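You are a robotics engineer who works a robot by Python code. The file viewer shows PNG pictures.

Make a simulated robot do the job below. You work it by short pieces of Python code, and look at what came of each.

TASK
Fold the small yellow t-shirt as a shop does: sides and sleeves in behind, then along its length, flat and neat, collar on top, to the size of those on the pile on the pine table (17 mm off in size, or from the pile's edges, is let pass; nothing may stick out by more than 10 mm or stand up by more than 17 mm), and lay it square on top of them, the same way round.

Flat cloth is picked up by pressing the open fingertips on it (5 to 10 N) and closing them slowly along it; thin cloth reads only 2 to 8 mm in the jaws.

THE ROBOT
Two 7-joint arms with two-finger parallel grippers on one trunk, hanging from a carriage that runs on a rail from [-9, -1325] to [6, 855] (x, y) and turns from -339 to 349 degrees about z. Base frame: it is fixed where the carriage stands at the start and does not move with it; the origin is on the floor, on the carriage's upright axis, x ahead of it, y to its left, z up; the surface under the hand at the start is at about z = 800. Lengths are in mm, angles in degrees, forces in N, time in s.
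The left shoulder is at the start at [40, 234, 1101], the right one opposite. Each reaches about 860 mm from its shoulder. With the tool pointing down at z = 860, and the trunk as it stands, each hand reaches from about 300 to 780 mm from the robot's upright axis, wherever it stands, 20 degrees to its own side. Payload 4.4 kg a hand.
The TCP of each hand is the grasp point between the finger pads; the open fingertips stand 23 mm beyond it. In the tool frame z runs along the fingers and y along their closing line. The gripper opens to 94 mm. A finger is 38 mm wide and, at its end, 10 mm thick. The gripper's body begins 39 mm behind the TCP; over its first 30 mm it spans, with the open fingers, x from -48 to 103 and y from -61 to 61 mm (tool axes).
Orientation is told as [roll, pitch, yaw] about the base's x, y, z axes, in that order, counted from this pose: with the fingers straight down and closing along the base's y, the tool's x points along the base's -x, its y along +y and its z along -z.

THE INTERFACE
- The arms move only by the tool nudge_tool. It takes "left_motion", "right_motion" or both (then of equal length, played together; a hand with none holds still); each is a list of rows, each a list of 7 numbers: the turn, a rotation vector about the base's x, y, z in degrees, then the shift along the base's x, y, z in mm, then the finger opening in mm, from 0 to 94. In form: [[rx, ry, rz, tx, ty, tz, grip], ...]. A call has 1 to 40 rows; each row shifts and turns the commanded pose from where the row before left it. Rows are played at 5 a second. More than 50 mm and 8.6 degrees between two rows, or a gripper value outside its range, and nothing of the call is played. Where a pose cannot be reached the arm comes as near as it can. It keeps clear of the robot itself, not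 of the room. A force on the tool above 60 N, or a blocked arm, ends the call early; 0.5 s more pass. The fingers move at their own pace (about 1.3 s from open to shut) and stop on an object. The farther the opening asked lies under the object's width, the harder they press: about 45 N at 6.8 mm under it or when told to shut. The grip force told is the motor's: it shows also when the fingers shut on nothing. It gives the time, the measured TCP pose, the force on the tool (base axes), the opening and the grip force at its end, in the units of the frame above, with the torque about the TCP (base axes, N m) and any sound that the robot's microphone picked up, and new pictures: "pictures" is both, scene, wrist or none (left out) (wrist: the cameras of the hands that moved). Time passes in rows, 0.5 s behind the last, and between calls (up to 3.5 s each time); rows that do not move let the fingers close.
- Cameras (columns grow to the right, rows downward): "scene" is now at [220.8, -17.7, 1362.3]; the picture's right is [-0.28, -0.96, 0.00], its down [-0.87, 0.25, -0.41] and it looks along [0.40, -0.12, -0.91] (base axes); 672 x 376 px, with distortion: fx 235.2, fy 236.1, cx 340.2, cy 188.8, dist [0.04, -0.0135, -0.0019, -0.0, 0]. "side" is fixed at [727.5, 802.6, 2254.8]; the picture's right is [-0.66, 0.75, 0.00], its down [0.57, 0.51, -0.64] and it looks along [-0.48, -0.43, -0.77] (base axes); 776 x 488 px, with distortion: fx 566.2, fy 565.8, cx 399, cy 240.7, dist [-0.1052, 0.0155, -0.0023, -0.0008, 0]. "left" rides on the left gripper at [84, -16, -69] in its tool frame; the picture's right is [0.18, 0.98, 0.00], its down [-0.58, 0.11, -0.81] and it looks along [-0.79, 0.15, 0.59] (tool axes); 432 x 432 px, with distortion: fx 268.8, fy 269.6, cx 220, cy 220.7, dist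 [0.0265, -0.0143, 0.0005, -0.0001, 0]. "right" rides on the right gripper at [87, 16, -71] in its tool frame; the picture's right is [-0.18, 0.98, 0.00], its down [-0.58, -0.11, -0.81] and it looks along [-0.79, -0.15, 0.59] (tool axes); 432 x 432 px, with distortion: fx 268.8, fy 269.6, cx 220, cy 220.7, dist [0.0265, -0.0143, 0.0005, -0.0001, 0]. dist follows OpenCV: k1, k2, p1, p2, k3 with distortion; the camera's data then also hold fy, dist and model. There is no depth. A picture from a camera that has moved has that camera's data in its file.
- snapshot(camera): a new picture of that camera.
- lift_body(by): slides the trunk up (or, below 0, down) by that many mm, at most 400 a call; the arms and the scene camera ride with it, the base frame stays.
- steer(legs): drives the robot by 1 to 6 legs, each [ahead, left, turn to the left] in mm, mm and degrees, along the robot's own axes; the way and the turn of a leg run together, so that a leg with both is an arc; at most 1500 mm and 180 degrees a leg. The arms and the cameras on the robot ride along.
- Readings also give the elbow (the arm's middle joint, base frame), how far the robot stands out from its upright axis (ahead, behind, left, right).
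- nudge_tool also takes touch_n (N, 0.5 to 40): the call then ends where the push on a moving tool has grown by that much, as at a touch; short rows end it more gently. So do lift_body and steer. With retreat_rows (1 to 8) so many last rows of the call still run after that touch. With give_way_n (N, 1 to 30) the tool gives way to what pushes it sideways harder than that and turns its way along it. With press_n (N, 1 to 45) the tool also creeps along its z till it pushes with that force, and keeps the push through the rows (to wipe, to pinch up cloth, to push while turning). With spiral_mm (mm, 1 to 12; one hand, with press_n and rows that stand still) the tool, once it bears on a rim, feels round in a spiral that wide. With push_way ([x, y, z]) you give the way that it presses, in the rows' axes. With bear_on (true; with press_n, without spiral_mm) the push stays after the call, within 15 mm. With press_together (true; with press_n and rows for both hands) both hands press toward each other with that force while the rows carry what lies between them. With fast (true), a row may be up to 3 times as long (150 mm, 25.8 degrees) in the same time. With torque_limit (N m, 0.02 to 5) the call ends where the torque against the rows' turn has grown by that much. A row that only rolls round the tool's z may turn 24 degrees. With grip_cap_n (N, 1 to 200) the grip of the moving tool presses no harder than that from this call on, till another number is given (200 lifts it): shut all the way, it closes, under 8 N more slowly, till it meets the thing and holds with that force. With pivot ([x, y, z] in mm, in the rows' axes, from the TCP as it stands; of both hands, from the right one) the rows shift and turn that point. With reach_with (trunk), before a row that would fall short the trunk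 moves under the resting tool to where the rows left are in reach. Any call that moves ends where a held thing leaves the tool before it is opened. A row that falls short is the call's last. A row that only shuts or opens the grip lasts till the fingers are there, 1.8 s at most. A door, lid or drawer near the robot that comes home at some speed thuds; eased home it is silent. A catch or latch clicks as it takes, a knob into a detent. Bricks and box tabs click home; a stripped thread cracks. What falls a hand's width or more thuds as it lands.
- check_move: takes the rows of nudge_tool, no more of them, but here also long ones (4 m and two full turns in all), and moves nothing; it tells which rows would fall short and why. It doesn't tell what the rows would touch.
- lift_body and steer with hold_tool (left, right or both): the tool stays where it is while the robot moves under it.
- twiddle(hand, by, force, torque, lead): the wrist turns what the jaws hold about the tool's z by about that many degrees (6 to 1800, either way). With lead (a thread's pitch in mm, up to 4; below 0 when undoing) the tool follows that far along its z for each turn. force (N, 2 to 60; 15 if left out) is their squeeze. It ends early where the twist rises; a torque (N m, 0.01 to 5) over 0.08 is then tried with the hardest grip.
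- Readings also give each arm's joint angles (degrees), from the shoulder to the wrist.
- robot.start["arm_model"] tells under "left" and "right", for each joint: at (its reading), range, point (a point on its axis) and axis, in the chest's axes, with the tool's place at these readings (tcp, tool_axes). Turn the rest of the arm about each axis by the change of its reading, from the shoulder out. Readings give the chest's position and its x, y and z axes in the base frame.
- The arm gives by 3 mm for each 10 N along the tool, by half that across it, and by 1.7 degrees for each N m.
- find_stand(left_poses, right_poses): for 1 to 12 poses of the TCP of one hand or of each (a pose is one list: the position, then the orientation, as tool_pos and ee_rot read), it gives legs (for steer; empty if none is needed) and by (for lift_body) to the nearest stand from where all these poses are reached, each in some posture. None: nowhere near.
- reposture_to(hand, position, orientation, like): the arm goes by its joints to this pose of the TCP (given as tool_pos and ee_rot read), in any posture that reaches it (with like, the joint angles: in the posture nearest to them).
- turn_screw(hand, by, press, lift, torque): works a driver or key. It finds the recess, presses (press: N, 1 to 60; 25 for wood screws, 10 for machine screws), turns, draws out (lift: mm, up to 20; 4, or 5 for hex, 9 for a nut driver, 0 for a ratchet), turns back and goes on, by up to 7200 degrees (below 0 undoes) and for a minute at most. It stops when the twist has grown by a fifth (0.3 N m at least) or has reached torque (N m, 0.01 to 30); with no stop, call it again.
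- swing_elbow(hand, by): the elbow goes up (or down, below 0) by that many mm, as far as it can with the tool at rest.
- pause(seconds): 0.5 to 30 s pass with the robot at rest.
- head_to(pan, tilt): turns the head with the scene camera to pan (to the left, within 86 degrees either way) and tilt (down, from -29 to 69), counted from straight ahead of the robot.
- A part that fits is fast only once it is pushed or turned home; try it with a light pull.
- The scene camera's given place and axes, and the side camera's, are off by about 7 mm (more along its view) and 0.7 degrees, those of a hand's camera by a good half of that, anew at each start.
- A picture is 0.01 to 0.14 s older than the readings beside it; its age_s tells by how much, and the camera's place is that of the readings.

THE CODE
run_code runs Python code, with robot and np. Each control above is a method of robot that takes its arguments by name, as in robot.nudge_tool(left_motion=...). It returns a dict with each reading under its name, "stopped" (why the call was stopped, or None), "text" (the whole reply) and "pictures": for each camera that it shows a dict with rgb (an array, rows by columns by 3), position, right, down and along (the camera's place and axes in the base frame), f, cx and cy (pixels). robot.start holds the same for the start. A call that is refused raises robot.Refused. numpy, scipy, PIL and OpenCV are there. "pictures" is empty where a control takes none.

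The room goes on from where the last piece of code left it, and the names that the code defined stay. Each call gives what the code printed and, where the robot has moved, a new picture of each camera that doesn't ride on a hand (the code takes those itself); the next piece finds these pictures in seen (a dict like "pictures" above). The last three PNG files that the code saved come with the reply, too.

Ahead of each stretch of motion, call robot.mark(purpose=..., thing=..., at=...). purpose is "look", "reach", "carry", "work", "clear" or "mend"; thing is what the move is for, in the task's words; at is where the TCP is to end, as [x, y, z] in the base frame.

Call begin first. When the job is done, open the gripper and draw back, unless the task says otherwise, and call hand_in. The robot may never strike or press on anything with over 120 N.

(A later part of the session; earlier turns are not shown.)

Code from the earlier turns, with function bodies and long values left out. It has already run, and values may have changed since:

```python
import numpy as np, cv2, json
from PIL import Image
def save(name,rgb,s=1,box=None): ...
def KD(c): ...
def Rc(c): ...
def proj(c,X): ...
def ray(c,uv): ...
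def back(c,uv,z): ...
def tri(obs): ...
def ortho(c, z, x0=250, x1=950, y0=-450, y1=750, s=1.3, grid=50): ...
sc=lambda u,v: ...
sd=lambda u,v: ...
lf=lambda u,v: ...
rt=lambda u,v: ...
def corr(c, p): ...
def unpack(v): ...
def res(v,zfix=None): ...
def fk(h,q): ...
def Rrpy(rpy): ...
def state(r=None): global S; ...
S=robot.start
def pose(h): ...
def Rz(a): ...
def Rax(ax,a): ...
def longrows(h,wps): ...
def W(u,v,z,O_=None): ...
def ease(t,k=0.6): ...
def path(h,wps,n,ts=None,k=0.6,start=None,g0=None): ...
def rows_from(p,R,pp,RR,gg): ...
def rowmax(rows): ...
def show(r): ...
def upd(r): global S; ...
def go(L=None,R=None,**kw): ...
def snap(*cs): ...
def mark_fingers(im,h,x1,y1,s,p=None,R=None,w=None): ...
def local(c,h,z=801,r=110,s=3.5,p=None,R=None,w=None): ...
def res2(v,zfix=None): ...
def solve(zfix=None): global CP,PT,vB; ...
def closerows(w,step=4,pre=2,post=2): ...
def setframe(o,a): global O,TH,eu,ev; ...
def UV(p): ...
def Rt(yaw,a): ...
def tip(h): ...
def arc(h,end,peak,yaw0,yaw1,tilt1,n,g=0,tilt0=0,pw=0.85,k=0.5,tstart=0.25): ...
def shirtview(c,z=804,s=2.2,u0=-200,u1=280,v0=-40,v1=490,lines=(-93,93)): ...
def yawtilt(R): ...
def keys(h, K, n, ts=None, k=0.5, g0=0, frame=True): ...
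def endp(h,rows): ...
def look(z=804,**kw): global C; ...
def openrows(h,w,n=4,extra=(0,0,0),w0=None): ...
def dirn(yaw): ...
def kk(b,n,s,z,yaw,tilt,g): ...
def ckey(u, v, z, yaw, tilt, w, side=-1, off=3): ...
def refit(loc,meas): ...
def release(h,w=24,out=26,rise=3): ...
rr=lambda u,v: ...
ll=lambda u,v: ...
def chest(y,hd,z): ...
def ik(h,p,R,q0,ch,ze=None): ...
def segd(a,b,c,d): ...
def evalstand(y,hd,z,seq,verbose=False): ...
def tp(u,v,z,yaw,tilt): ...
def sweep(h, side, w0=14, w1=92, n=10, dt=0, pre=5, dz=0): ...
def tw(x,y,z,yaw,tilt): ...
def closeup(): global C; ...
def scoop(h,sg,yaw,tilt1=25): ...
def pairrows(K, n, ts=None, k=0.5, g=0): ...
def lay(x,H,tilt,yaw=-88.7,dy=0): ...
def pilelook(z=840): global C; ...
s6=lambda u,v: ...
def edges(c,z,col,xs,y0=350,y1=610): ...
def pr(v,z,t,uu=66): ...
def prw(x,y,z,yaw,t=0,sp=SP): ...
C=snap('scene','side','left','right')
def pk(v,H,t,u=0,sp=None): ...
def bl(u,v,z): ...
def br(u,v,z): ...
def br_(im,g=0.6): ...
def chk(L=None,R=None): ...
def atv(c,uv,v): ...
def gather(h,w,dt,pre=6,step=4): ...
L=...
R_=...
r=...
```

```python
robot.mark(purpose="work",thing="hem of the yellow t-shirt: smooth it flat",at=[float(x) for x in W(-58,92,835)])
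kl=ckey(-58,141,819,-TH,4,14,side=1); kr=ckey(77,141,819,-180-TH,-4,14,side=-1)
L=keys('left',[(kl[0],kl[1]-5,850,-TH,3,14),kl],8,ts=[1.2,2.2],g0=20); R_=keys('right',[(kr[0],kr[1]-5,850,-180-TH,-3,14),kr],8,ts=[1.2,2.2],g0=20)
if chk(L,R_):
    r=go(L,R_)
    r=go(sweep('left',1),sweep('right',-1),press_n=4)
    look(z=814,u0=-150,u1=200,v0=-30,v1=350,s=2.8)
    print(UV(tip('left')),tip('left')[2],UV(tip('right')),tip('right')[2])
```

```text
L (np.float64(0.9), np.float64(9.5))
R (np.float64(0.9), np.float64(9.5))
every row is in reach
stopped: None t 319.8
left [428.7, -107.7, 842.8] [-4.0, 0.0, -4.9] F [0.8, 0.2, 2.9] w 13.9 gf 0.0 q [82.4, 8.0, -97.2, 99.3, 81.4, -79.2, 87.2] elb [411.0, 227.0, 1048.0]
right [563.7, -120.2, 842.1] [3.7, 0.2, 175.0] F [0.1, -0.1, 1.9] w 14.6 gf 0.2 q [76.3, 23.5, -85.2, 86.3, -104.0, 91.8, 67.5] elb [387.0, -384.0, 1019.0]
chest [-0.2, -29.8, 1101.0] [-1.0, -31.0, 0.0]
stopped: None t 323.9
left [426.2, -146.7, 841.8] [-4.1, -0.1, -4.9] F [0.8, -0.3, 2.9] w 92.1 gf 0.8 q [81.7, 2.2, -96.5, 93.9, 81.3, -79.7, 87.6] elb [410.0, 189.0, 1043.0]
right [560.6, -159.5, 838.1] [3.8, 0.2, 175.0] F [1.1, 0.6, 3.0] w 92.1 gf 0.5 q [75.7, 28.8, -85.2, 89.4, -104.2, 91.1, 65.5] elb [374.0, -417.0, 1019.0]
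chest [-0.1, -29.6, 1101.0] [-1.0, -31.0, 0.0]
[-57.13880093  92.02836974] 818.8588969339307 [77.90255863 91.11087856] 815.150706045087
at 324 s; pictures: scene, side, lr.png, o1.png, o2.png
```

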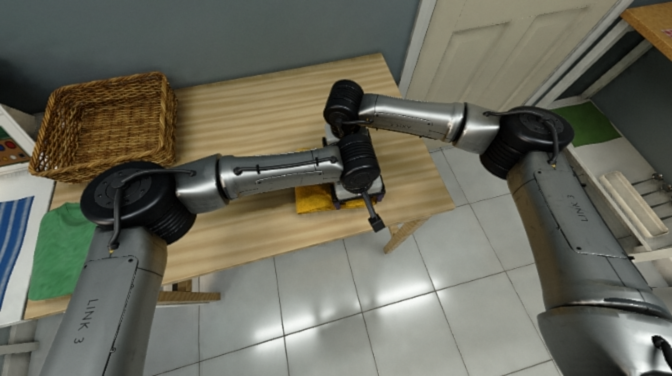

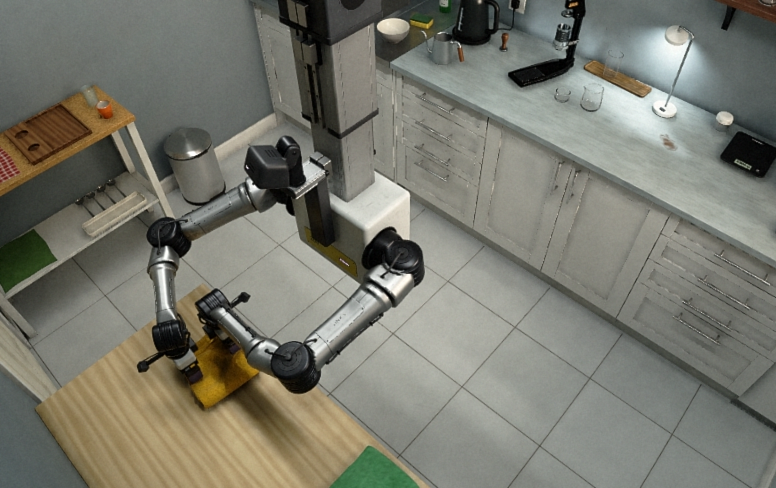

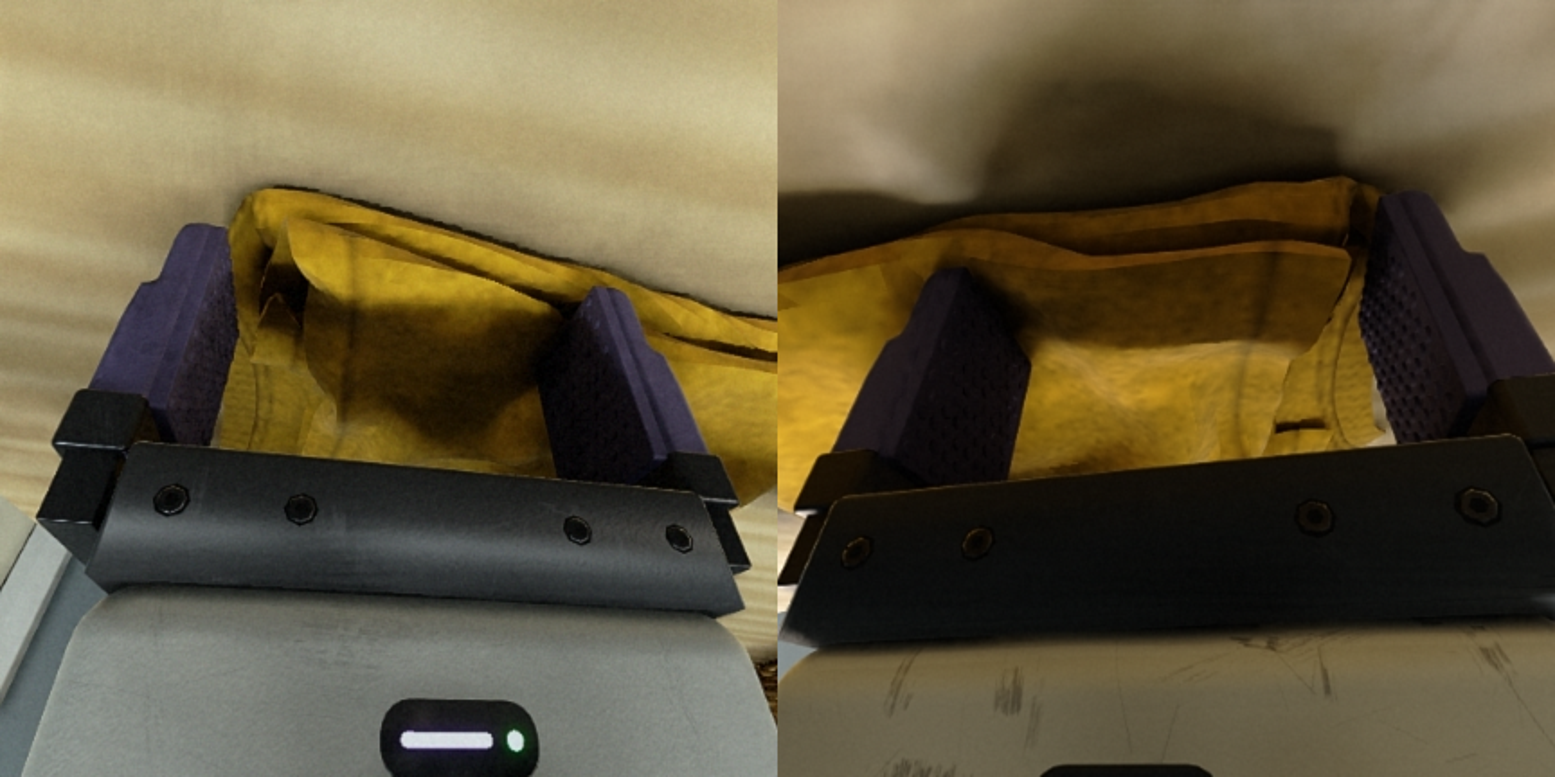

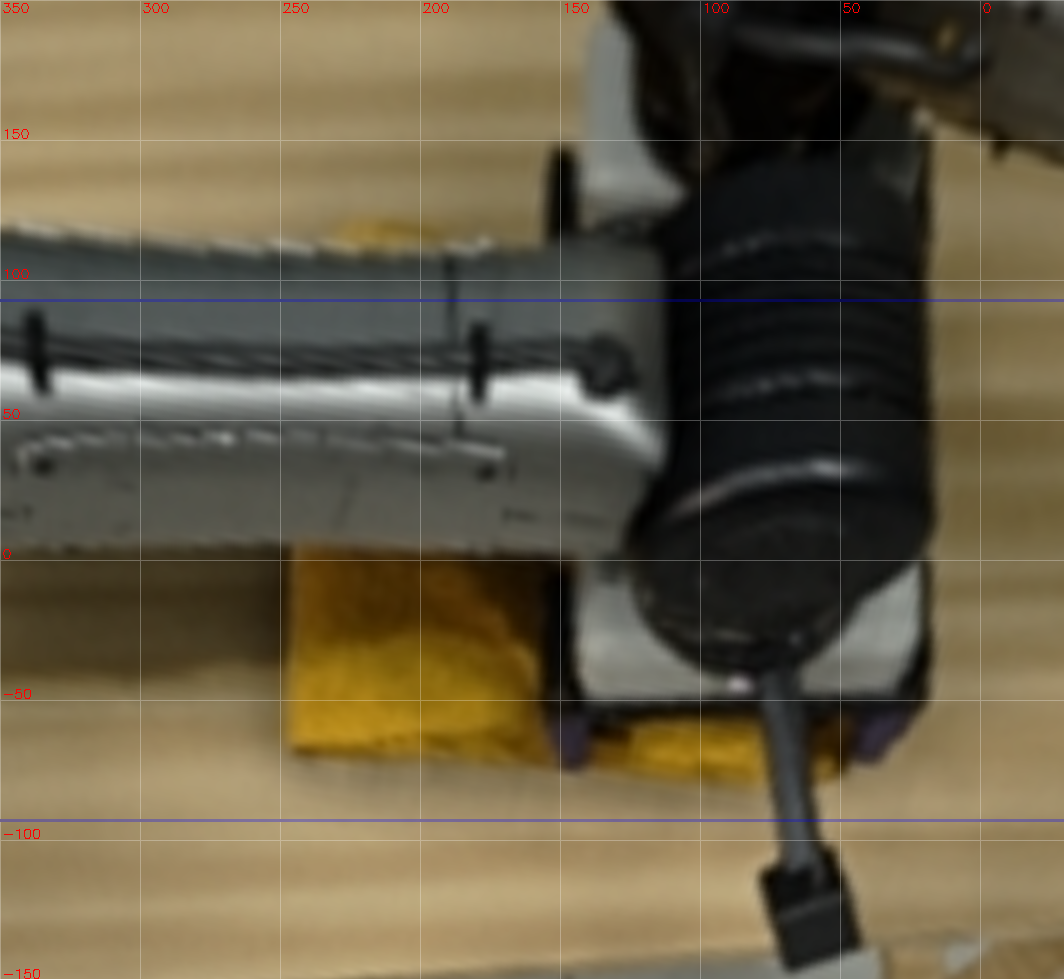

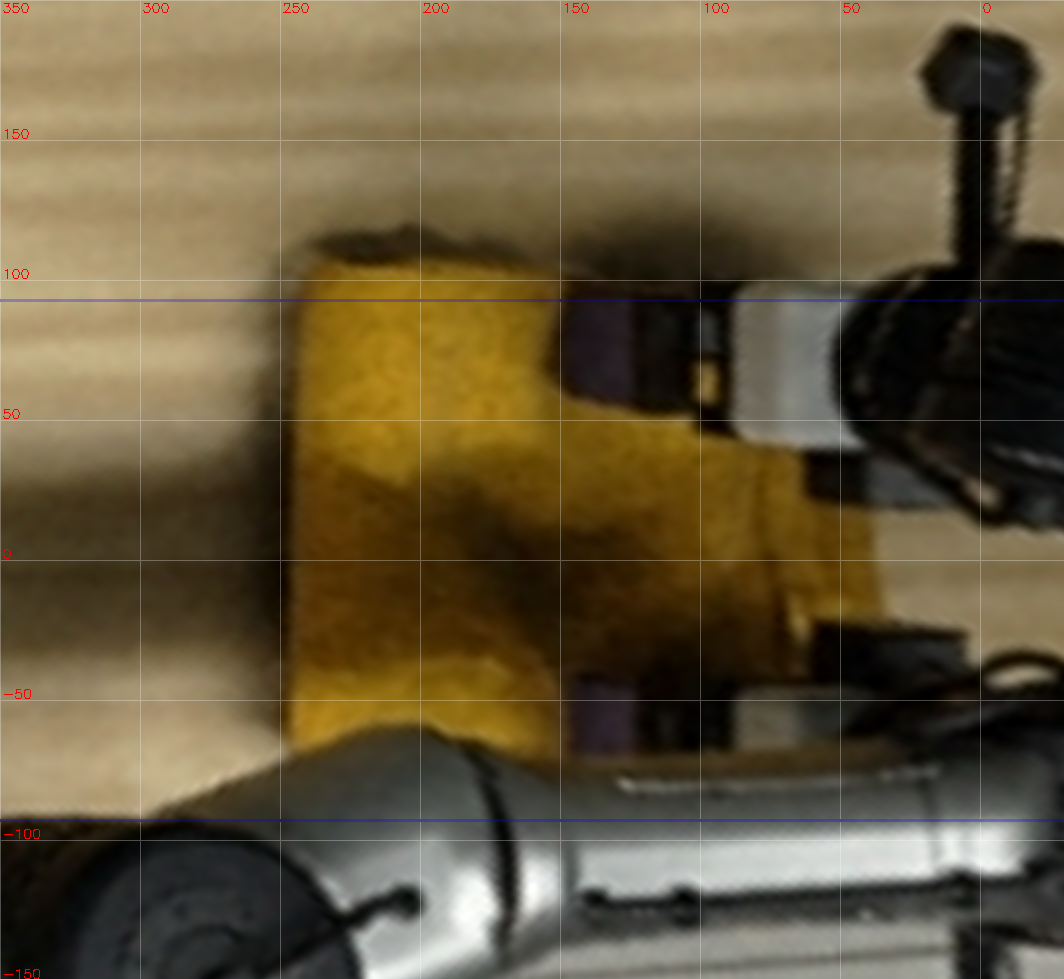

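```python
robot.mark(purpose="reach",thing="collar end of the folded yellow t-shirt",at=[float(x) for x in W(-58,56,872)])
L=keys('left',[(-58,90,842,-TH,2,90),(-58,58,852,-TH,-9,60)],9,ts=[1,2.2],g0=92); R_=keys('right',[(78,90,840,-180-TH,-2,90),(78,58,852,-180-TH,9,60)],9,ts=[1,2.2],g0=92)
if chk(L,R_):
    r=go(L,R_)
    look(z=814,u0=-150,u1=200,v0=-30,v1=350,s=2.8)
    ims=[shirtview(C[c],z,s=3.6,u0=-110,u1=130,v0=0,v1=170) for c,z in(('left',805),('right',805),('side',810))]
    Image.fromarray(br_(np.hstack(ims),0.75)).save('o1.png')
```

```text
L (np.float64(2.8), np.float64(9.8))
R (np.float64(2.8), np.float64(10.0))
every row is in reach
stopped: None t 326.6
left [421.3, -186.6, 874.9] [9.2, -0.2, -5.1] F [1.1, -1.1, 1.4] w 59.8 gf 0.1 q [86.6, -9.7, -97.2, 82.8, 86.9, -92.2, 87.6] elb [403.0, 112.0, 1076.0]
right [557.6, -196.9, 874.7] [-8.6, 0.1, 175.0] F [1.7, 0.9, 0.5] w 60.5 gf 0.2 q [74.5, 38.2, -78.2, 94.9, -97.7, 85.5, 60.2] elb [344.0, -471.0, 1024.0]
chest [-0.1, -29.8, 1101.0] [-1.0, -31.0, 0.0]
at 327 s; pictures: scene, side, lr.png, o2.png, o1.png
```

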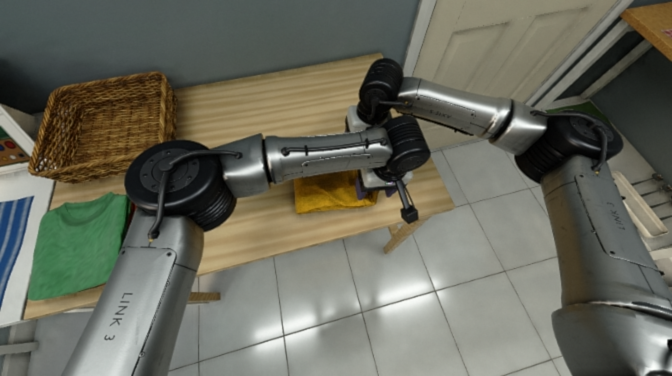

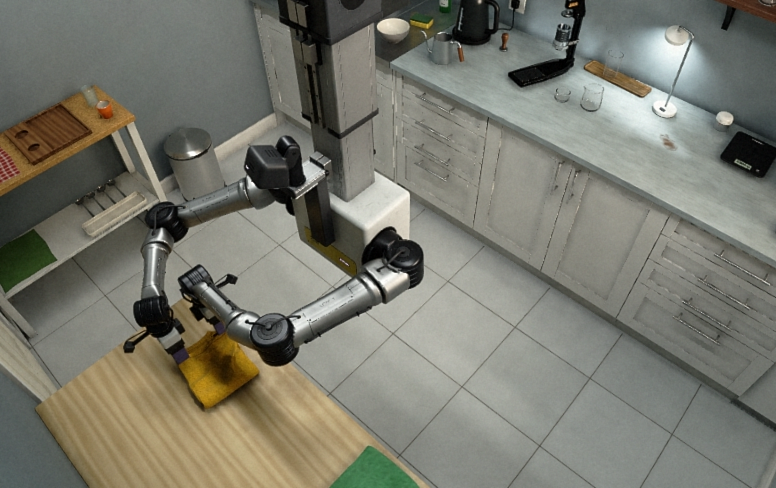

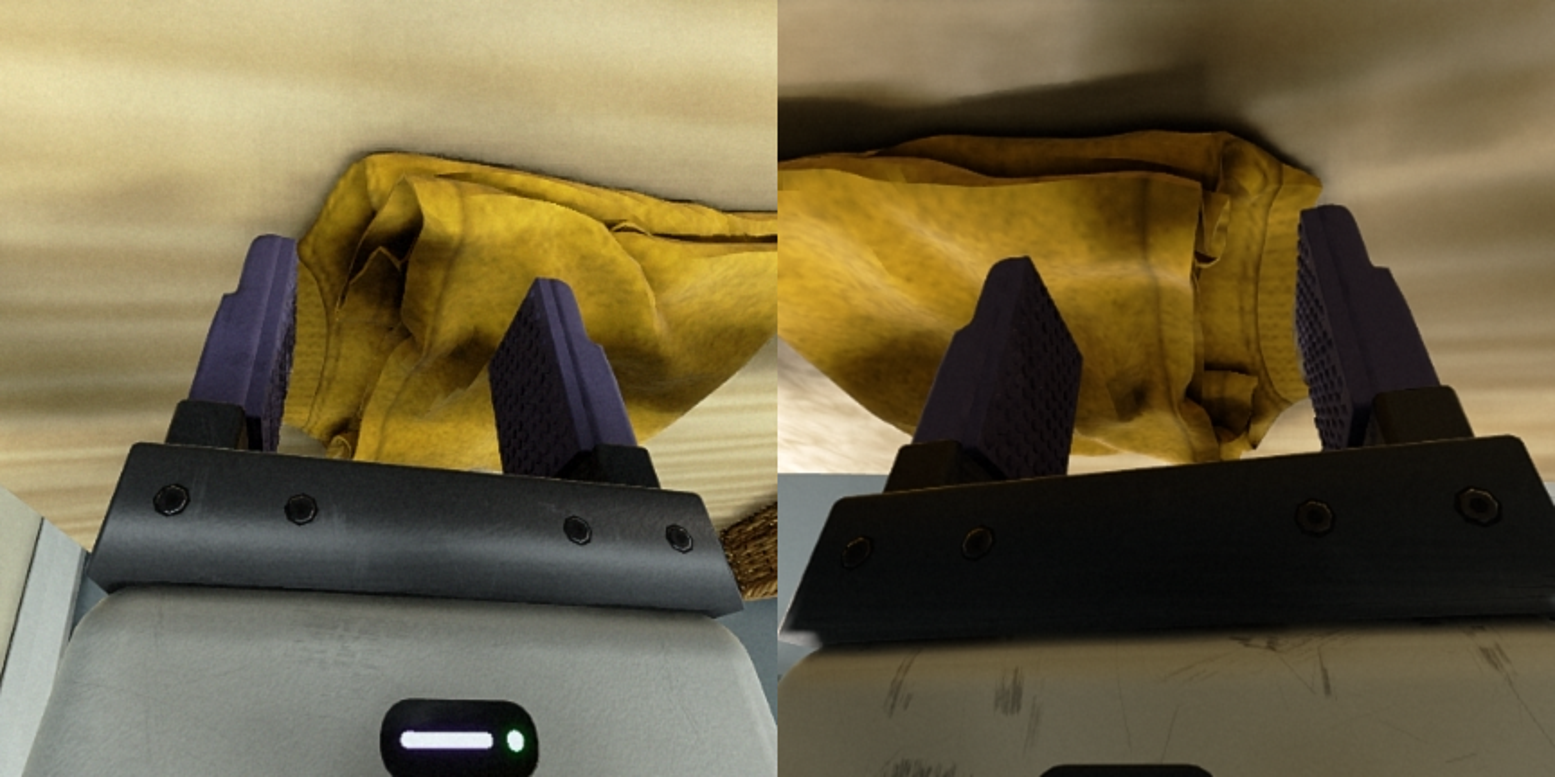

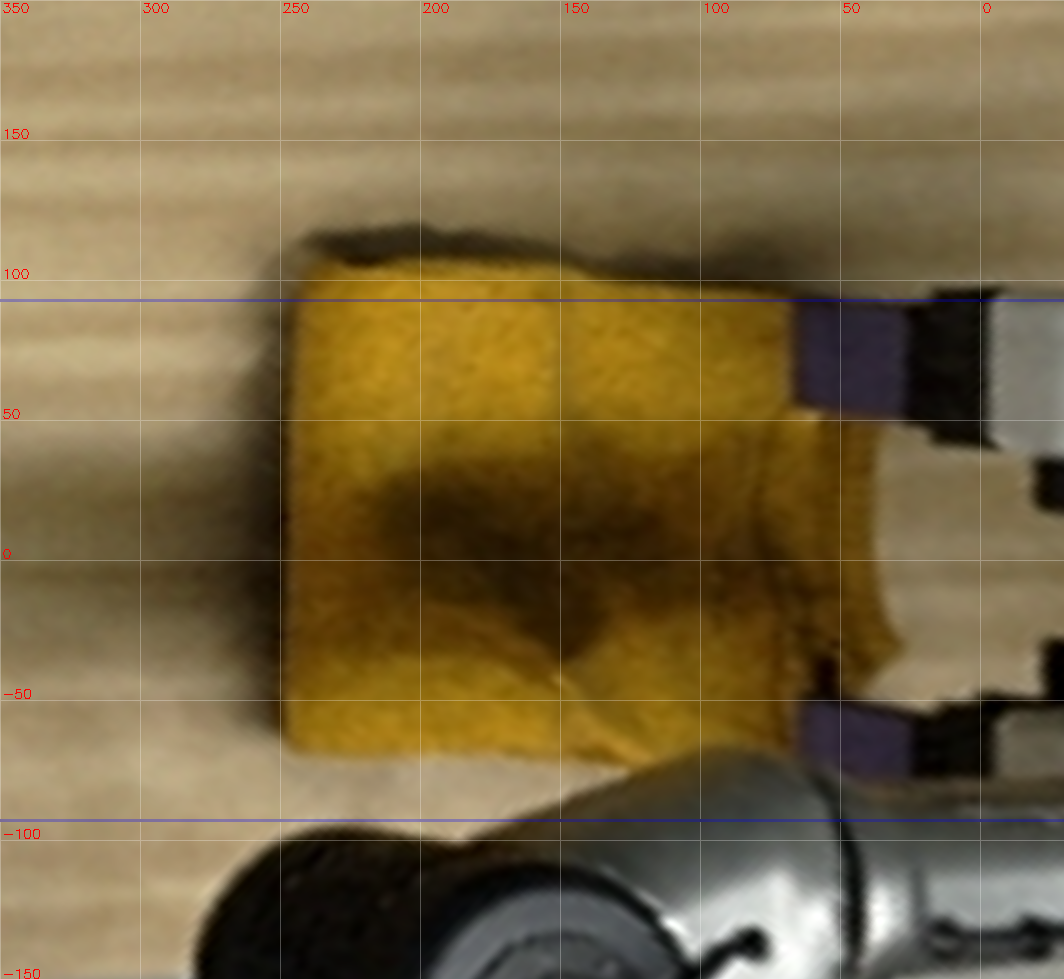

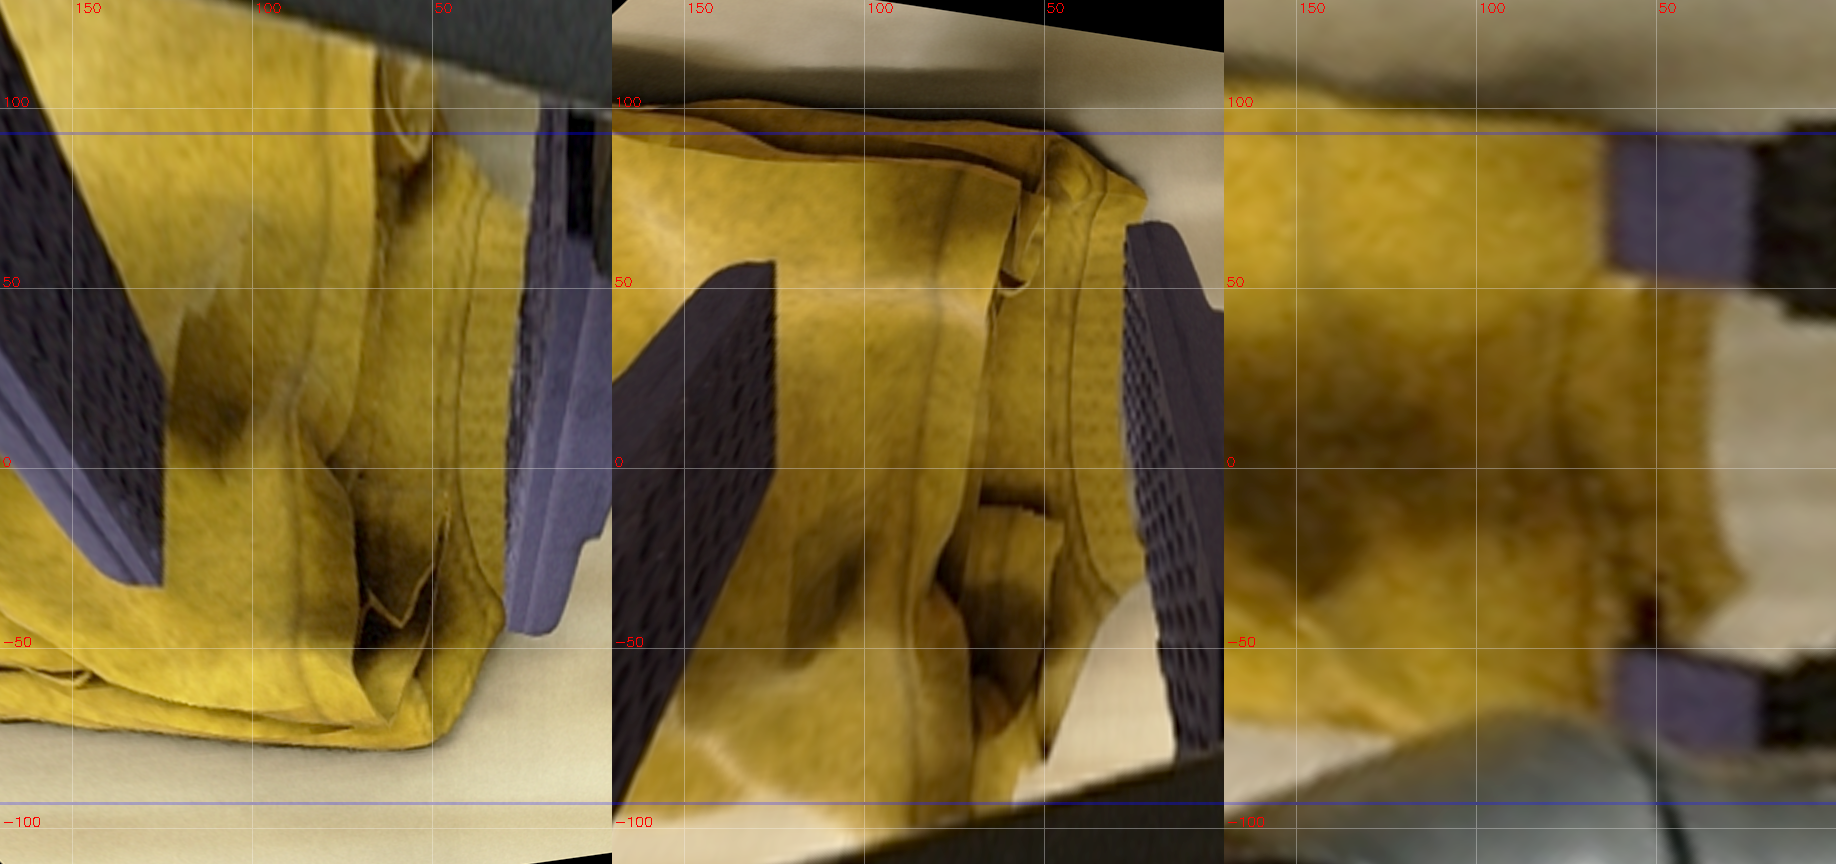

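```python
L=keys('left',[(-58,55,830,-TH,-11,66),(-58,55,814,-TH,-11,66)],6,g0=60); R_=keys('right',[(76,52,830,-180-TH,11,66),(76,52,814,-180-TH,11,66)],6,g0=60)
print(evalstand(-31,0,1101,[(tp(-58,60,808,-TH,-23),tp(76,58,808,-180-TH,23))],True))
if chk(L,R_):
    r=go(L,R_)
    a,b=gather('left',66,-11),gather('right',66,11)
    if chk(a,b):
        r=go(a,b,press_n=9)
        closeup(); print(yawtilt(pose('left')[1]),yawtilt(pose('right')[1]))
        Image.fromarray(shirtview(C['side'],814,u0=-150,u1=200,v0=-30,v1=350,s=2.8)).save('o2.png')
```

```text
0.0 111 [  90.  -19. -112.   72.   95.  -92.   85.] [  90.   41. -110.   94.  -76.   51.   50.]
[  0.  110.6   3.9]
L (np.float64(0.8), np.float64(8.5))
R (np.float64(1.0), np.float64(8.7))
every row is in reach
stopped: None t 328.2
left [421.4, -189.5, 836.3] [10.8, 0.0, -5.1] F [0.9, -2.7, 2.5] w 64.8 gf 0.1 q [83.9, -11.5, -100.9, 79.5, 85.2, -90.2, 86.8] elb [398.0, 101.0, 1057.0]
right [554.2, -205.0, 836.0] [-11.2, 0.1, 174.9] F [1.4, 0.2, 0.8] w 66.3 gf 0.1 q [70.3, 39.7, -78.4, 94.4, -99.2, 80.4, 57.9] elb [332.0, -479.0, 1004.0]
chest [-0.3, -29.8, 1101.3] [-1.0, -31.0, 0.0]
L (np.float64(0.7), np.float64(0.0))
R (np.float64(0.7), np.float64(0.0))
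every row is in reach
stopped: None t 338.1
left [423.2, -187.4, 829.5] [22.0, -0.2, -5.0] F [0.1, 0.3, 10.0] w 8.4 gf 20.4 q [84.2, -16.7, -104.5, 72.8, 86.4, -98.1, 85.4] elb [387.0, 68.0, 1058.0]
right [556.4, -201.9, 829.8] [-22.8, -0.1, 175.3] F [-0.2, 0.9, 9.8] w 8.4 gf 40.9 q [65.6, 42.1, -74.0, 93.9, -94.0, 72.2, 52.0] elb [316.0, -492.0, 986.0]
chest [0.9, -30.0, 1101.3] [-1.0, -31.0, 0.0]
left [-56.55410921  65.37627097] 809.7482393725288
right [77.23273094 62.81479853] 810.2247427914228
(np.float64(-4.999999999999999), np.float64(-21.99987875926204)) (np.float64(175.3), np.float64(22.799968825249096))
at 338 s; pictures: scene, side, lr.png, o2.png
```

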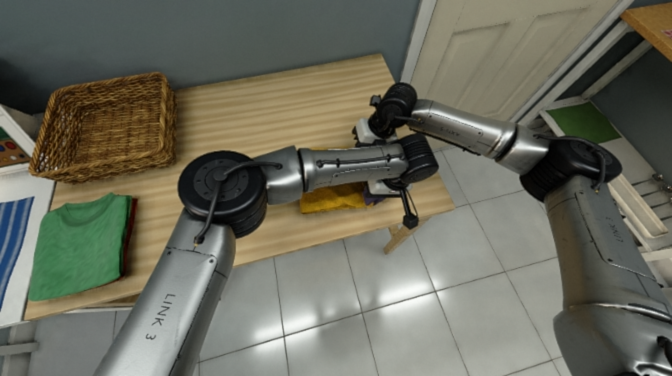

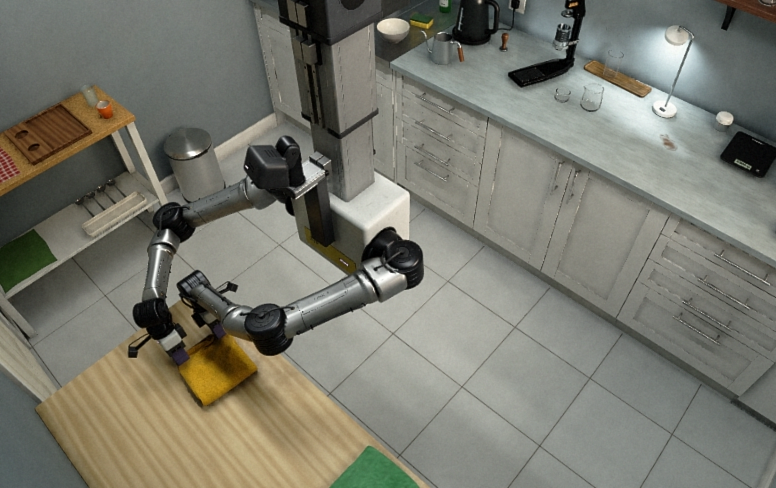

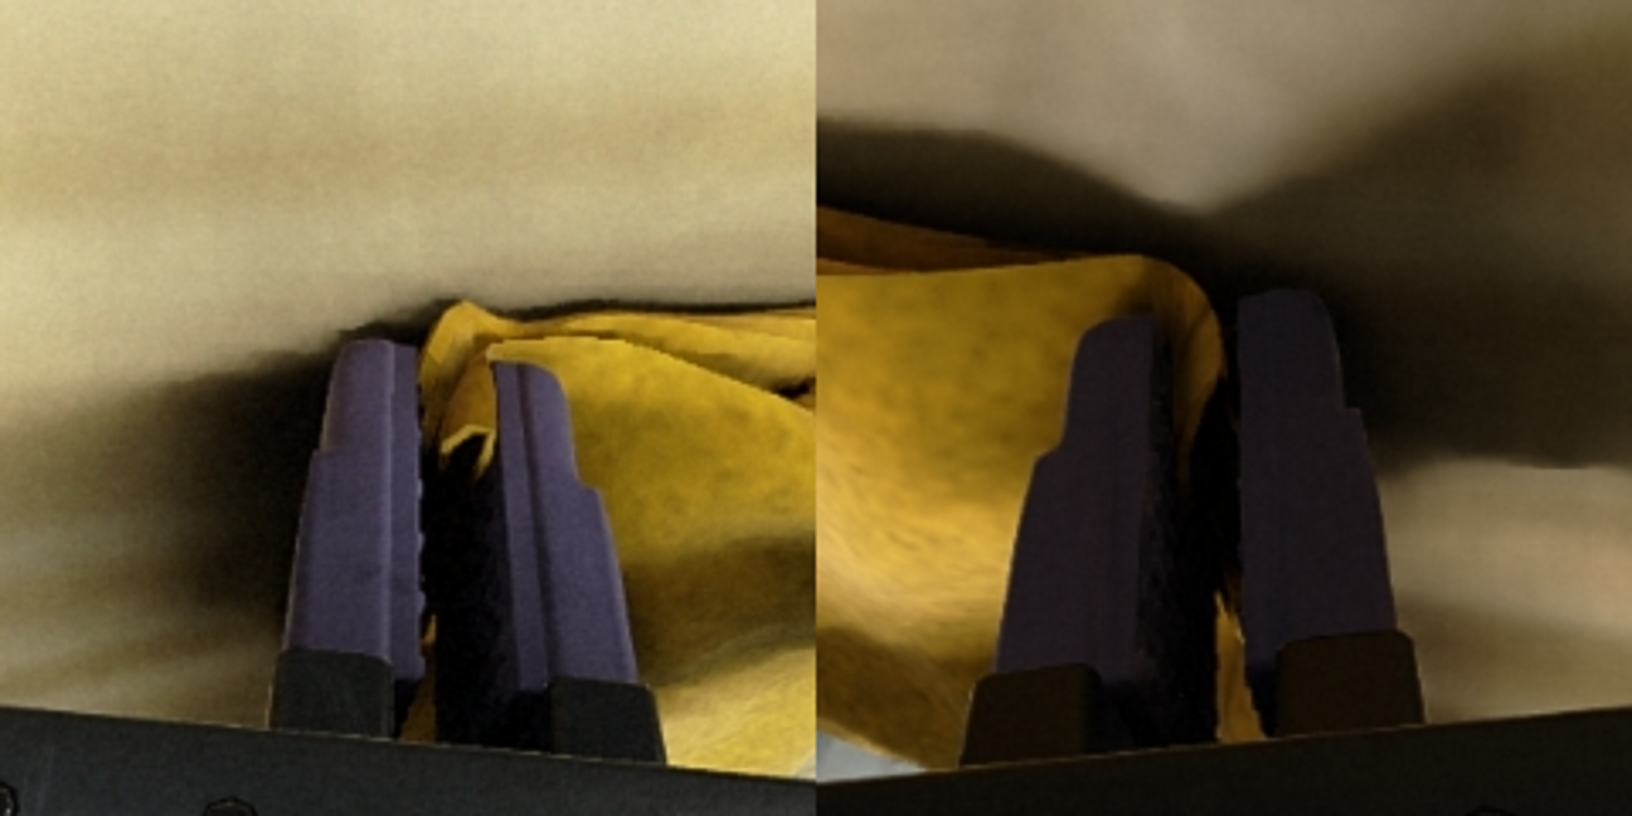

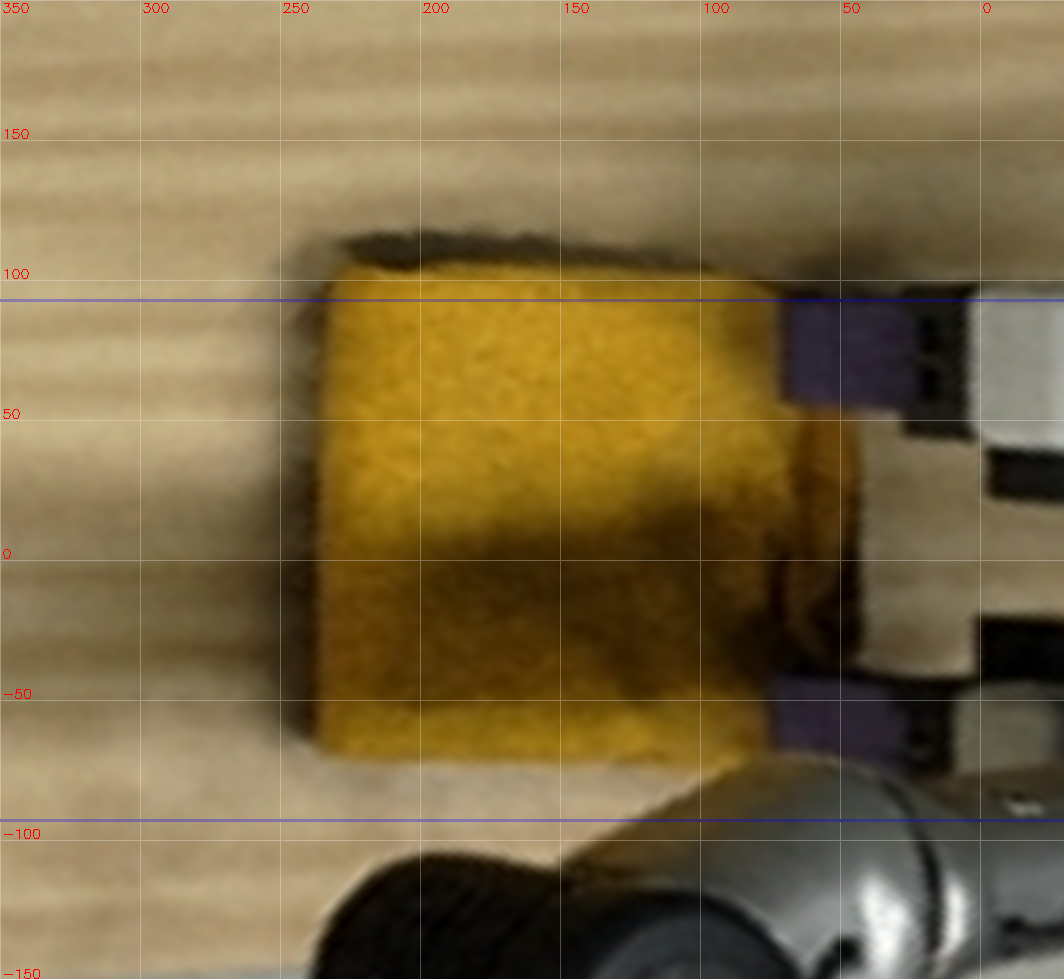

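```python
SP=float(np.linalg.norm((tip('right')-tip('left'))[:2])); print(SP)
robot.mark(purpose="carry",thing="folded yellow t-shirt",at=[float(x) for x in W(-57,205,1060)])
K=[pk(76,48,-17,10),pk(128,122,-8,10),pk(190,192,-2,10),pk(205,238,0,10)]
L,R_=pairrows(K,16,ts=[1,2.2,3.4,4.2],k=0.4)
if chk(L,R_):
    r=go(L,R_)
    C=snap('left','right','scene','side'); save('lr.png',np.hstack([C['left']['rgb'],C['right']['rgb']]),1.8)
    save('o1.png',br_(C['side']['rgb'],0.75),7,(140,290,320,440))
for y,hd in((743,-20),(700,-15),(650,-12),(600,-8),(560,-5),(500,0)):
    seq=[prw(*lay(x,H,t)[:3],-88.7,t) for x,H,t in((500,210,0),(382,178,0),(450,120,10),(510,55,22),(540,22,30),(552,45,30),(500,25,4))]
    print(y,hd,evalstand(y,hd,1102,seq))
```

```text
133.82287012440548
L (np.float64(2.6), np.float64(27.1))
R (np.float64(2.6), np.float64(27.1))
every row is in reach
stopped: None t 342.2
left [434.4, -35.7, 1058.4] [-0.1, 0.4, -4.1] F [1.5, -1.1, 0.8] w 7.8 gf 17.1 q [99.0, 16.9, -80.9, 104.7, 101.9, -99.0, 85.3] elb [401.0, 285.0, 1163.0]
right [567.5, -47.6, 1055.2] [0.4, -0.1, 176.2] F [0.6, 1.3, -1.8] w 7.8 gf 37.4 q [97.2, 14.0, -81.8, 78.5, -85.1, 101.6, 69.4] elb [408.0, -324.0, 1152.1]
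chest [-0.3, -29.8, 1100.7] [-1.0, -31.0, 0.0]
743 -20 [1.000e-01 1.359e+02 0.000e+00]
700 -15 [  0.  136.   13.8]
650 -12 [  0.  136.   14.8]
600 -8 [  0. 136.  10.]
560 -5 [  0.  136.    3.2]
500 0 [  0.4 136.    0. ]
at 342 s; pictures: scene, side, lr.png, o1.png
```

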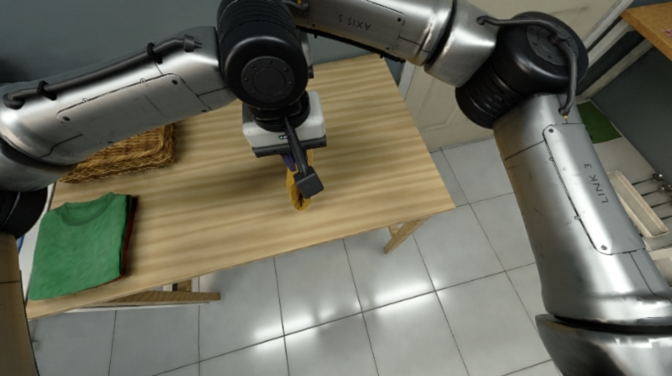

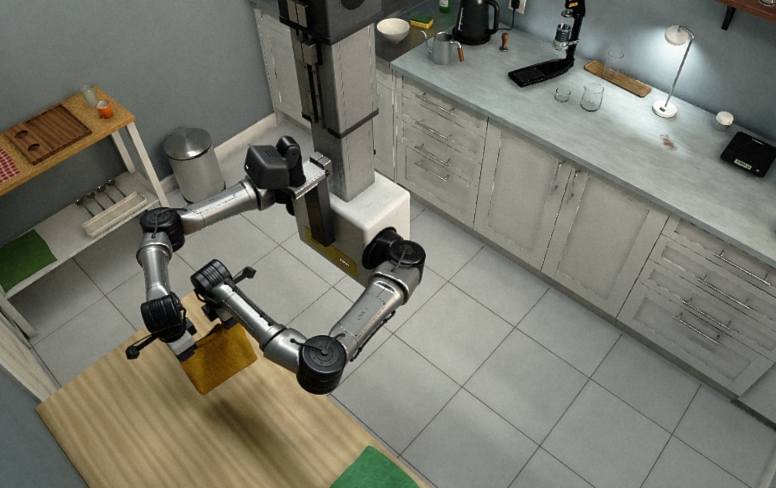

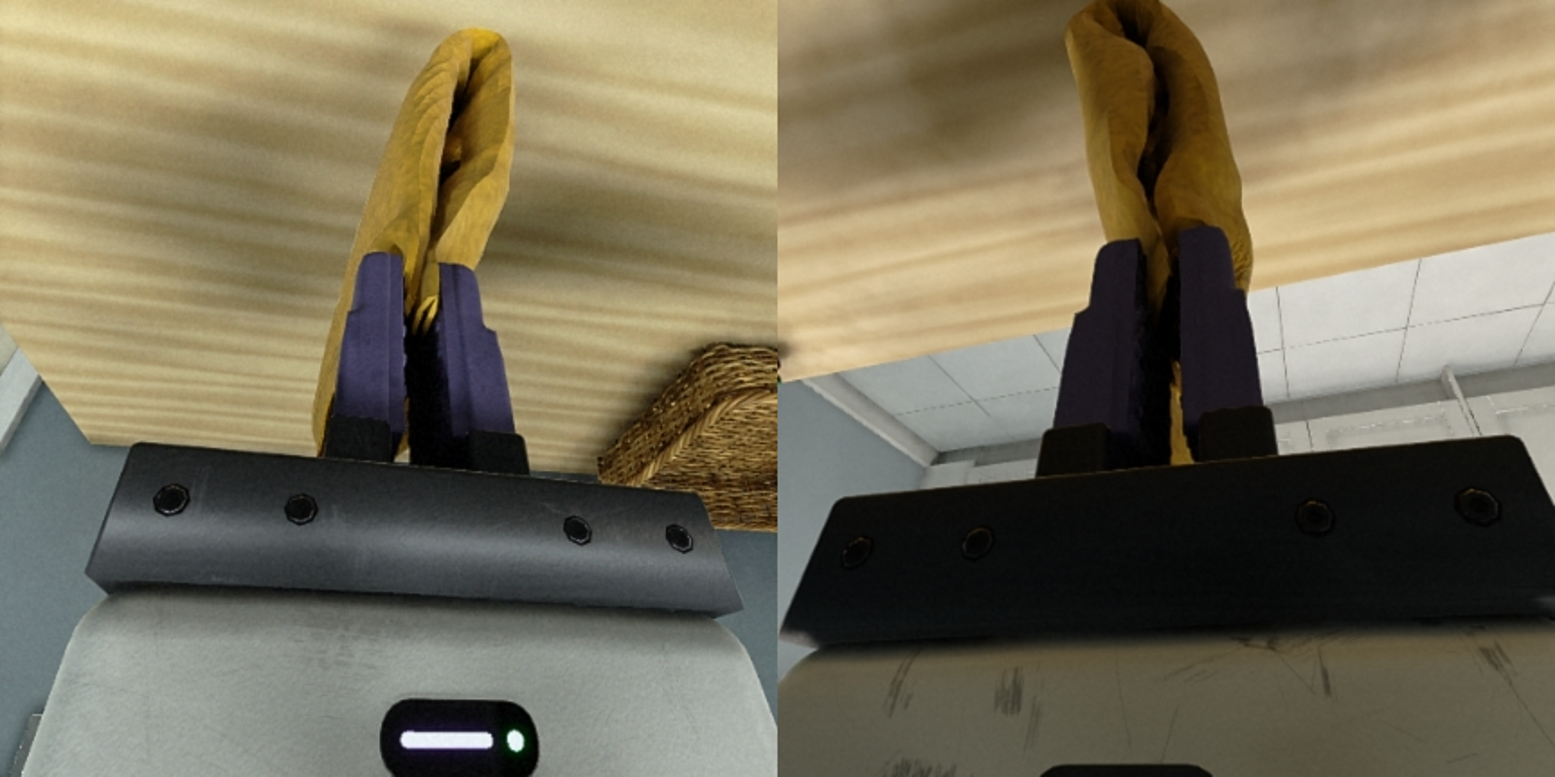

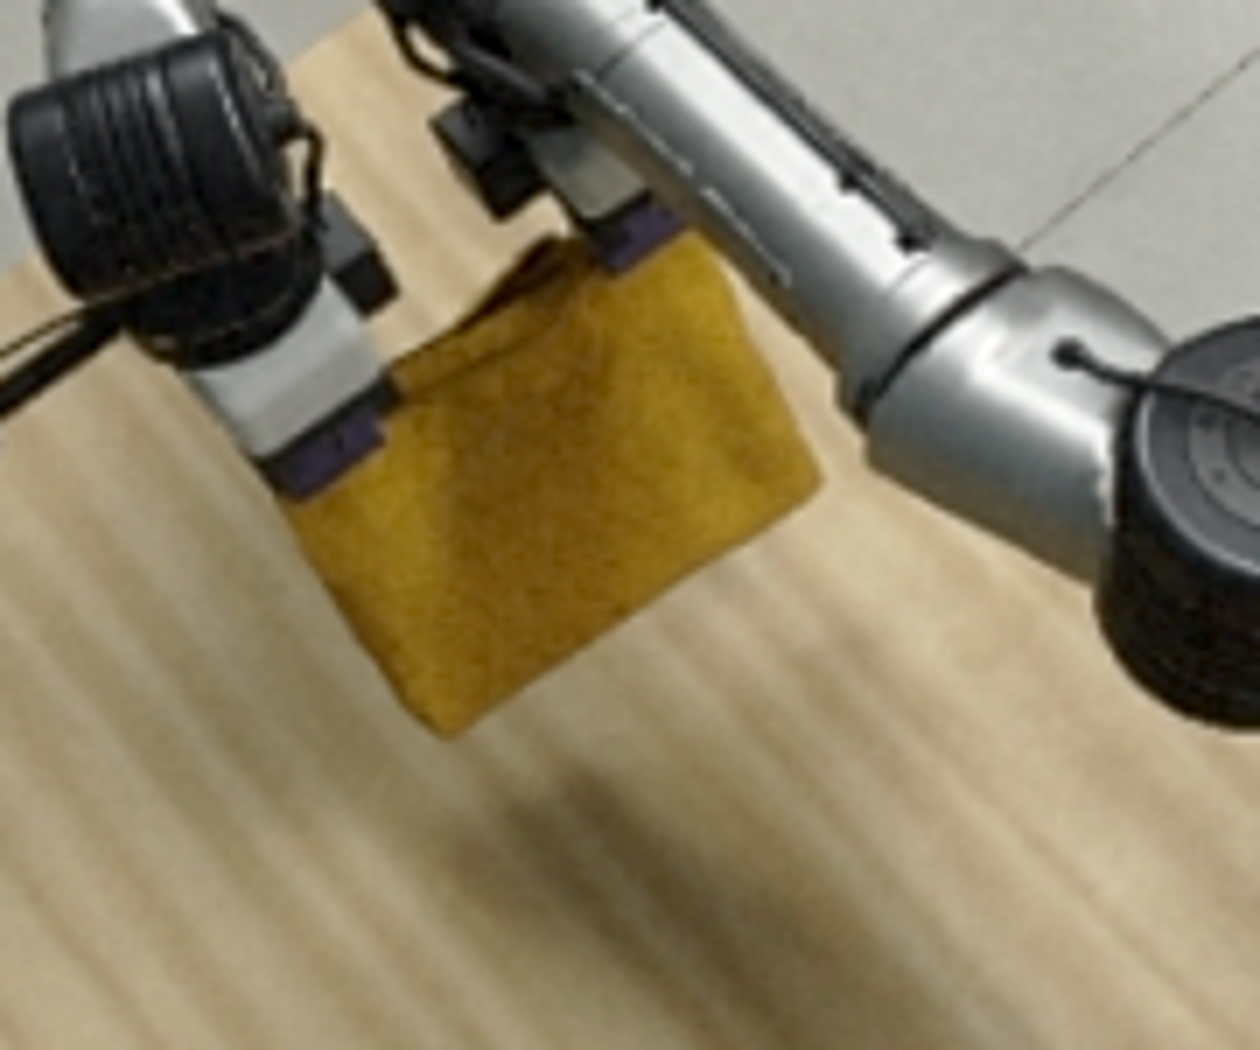

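```python
print(SP)
print(pose('left'),pose('right'))
```

```text
133.82287012440548
(array([ 434.4,  -35.7, 1058.4]), array([[-0.99741648,  0.07148518, -0.00708817],
       [ 0.0714957 ,  0.99744013, -0.00124172],
       [ 0.00698126, -0.00174529, -0.99997411]])) (array([ 567.5,  -47.6, 1055.2]), array([[ 0.99779995, -0.06626013, -0.00220412],
       [-0.0662738 , -0.99777796, -0.00685024],
       [-0.00174533,  0.00698125, -0.99997411]]))
at 342 s; pictures: none, as the robot has not moved
```

```python
C=snap('scene','side','left','right')
save('a.png',C['scene']['rgb'],2)
save('b.png',C['side']['rgb'],1.7)
print(tip('left'),tip('right'))
print(S['left_joint angles'],S['right_joint angles'])
print([k for k in S.keys()])
```

```text
[ 434.2369721   -35.72855956 1035.40059552] [ 567.44930515  -47.75755563 1032.20059552]
[99.0, 16.9, -80.9, 104.7, 101.9, -99.0, 85.3] [97.2, 14.0, -81.8, 78.5, -85.1, 101.6, 69.4]
['stopped', 'text', 'clock', 'left_tool_pos', 'left_ee_rot', 'left_force', 'left_ft_torque', 'left_gripper_width', 'left_grip_force', 'left_joint angles', 'left_elbow', 'right_tool_pos', 'right_ee_rot', 'right_force', 'right_ft_torque', 'right_gripper_width', 'right_grip_force', 'right_joint angles', 'right_elbow', 'trunk travel left (down, up)', 'robot x, y, heading', 'stands out', 'chest position', 'chest axes', 'head pan, tilt', 'pictures', 'arm_model', "left joints allow a turn about the tool's z of", "right joints allow a turn about the tool's z of", 'left_mean force', 'right_mean force', 'right hand out of reach, approached as far as the arm can']
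at 345 s; pictures: a.png, b.png
```

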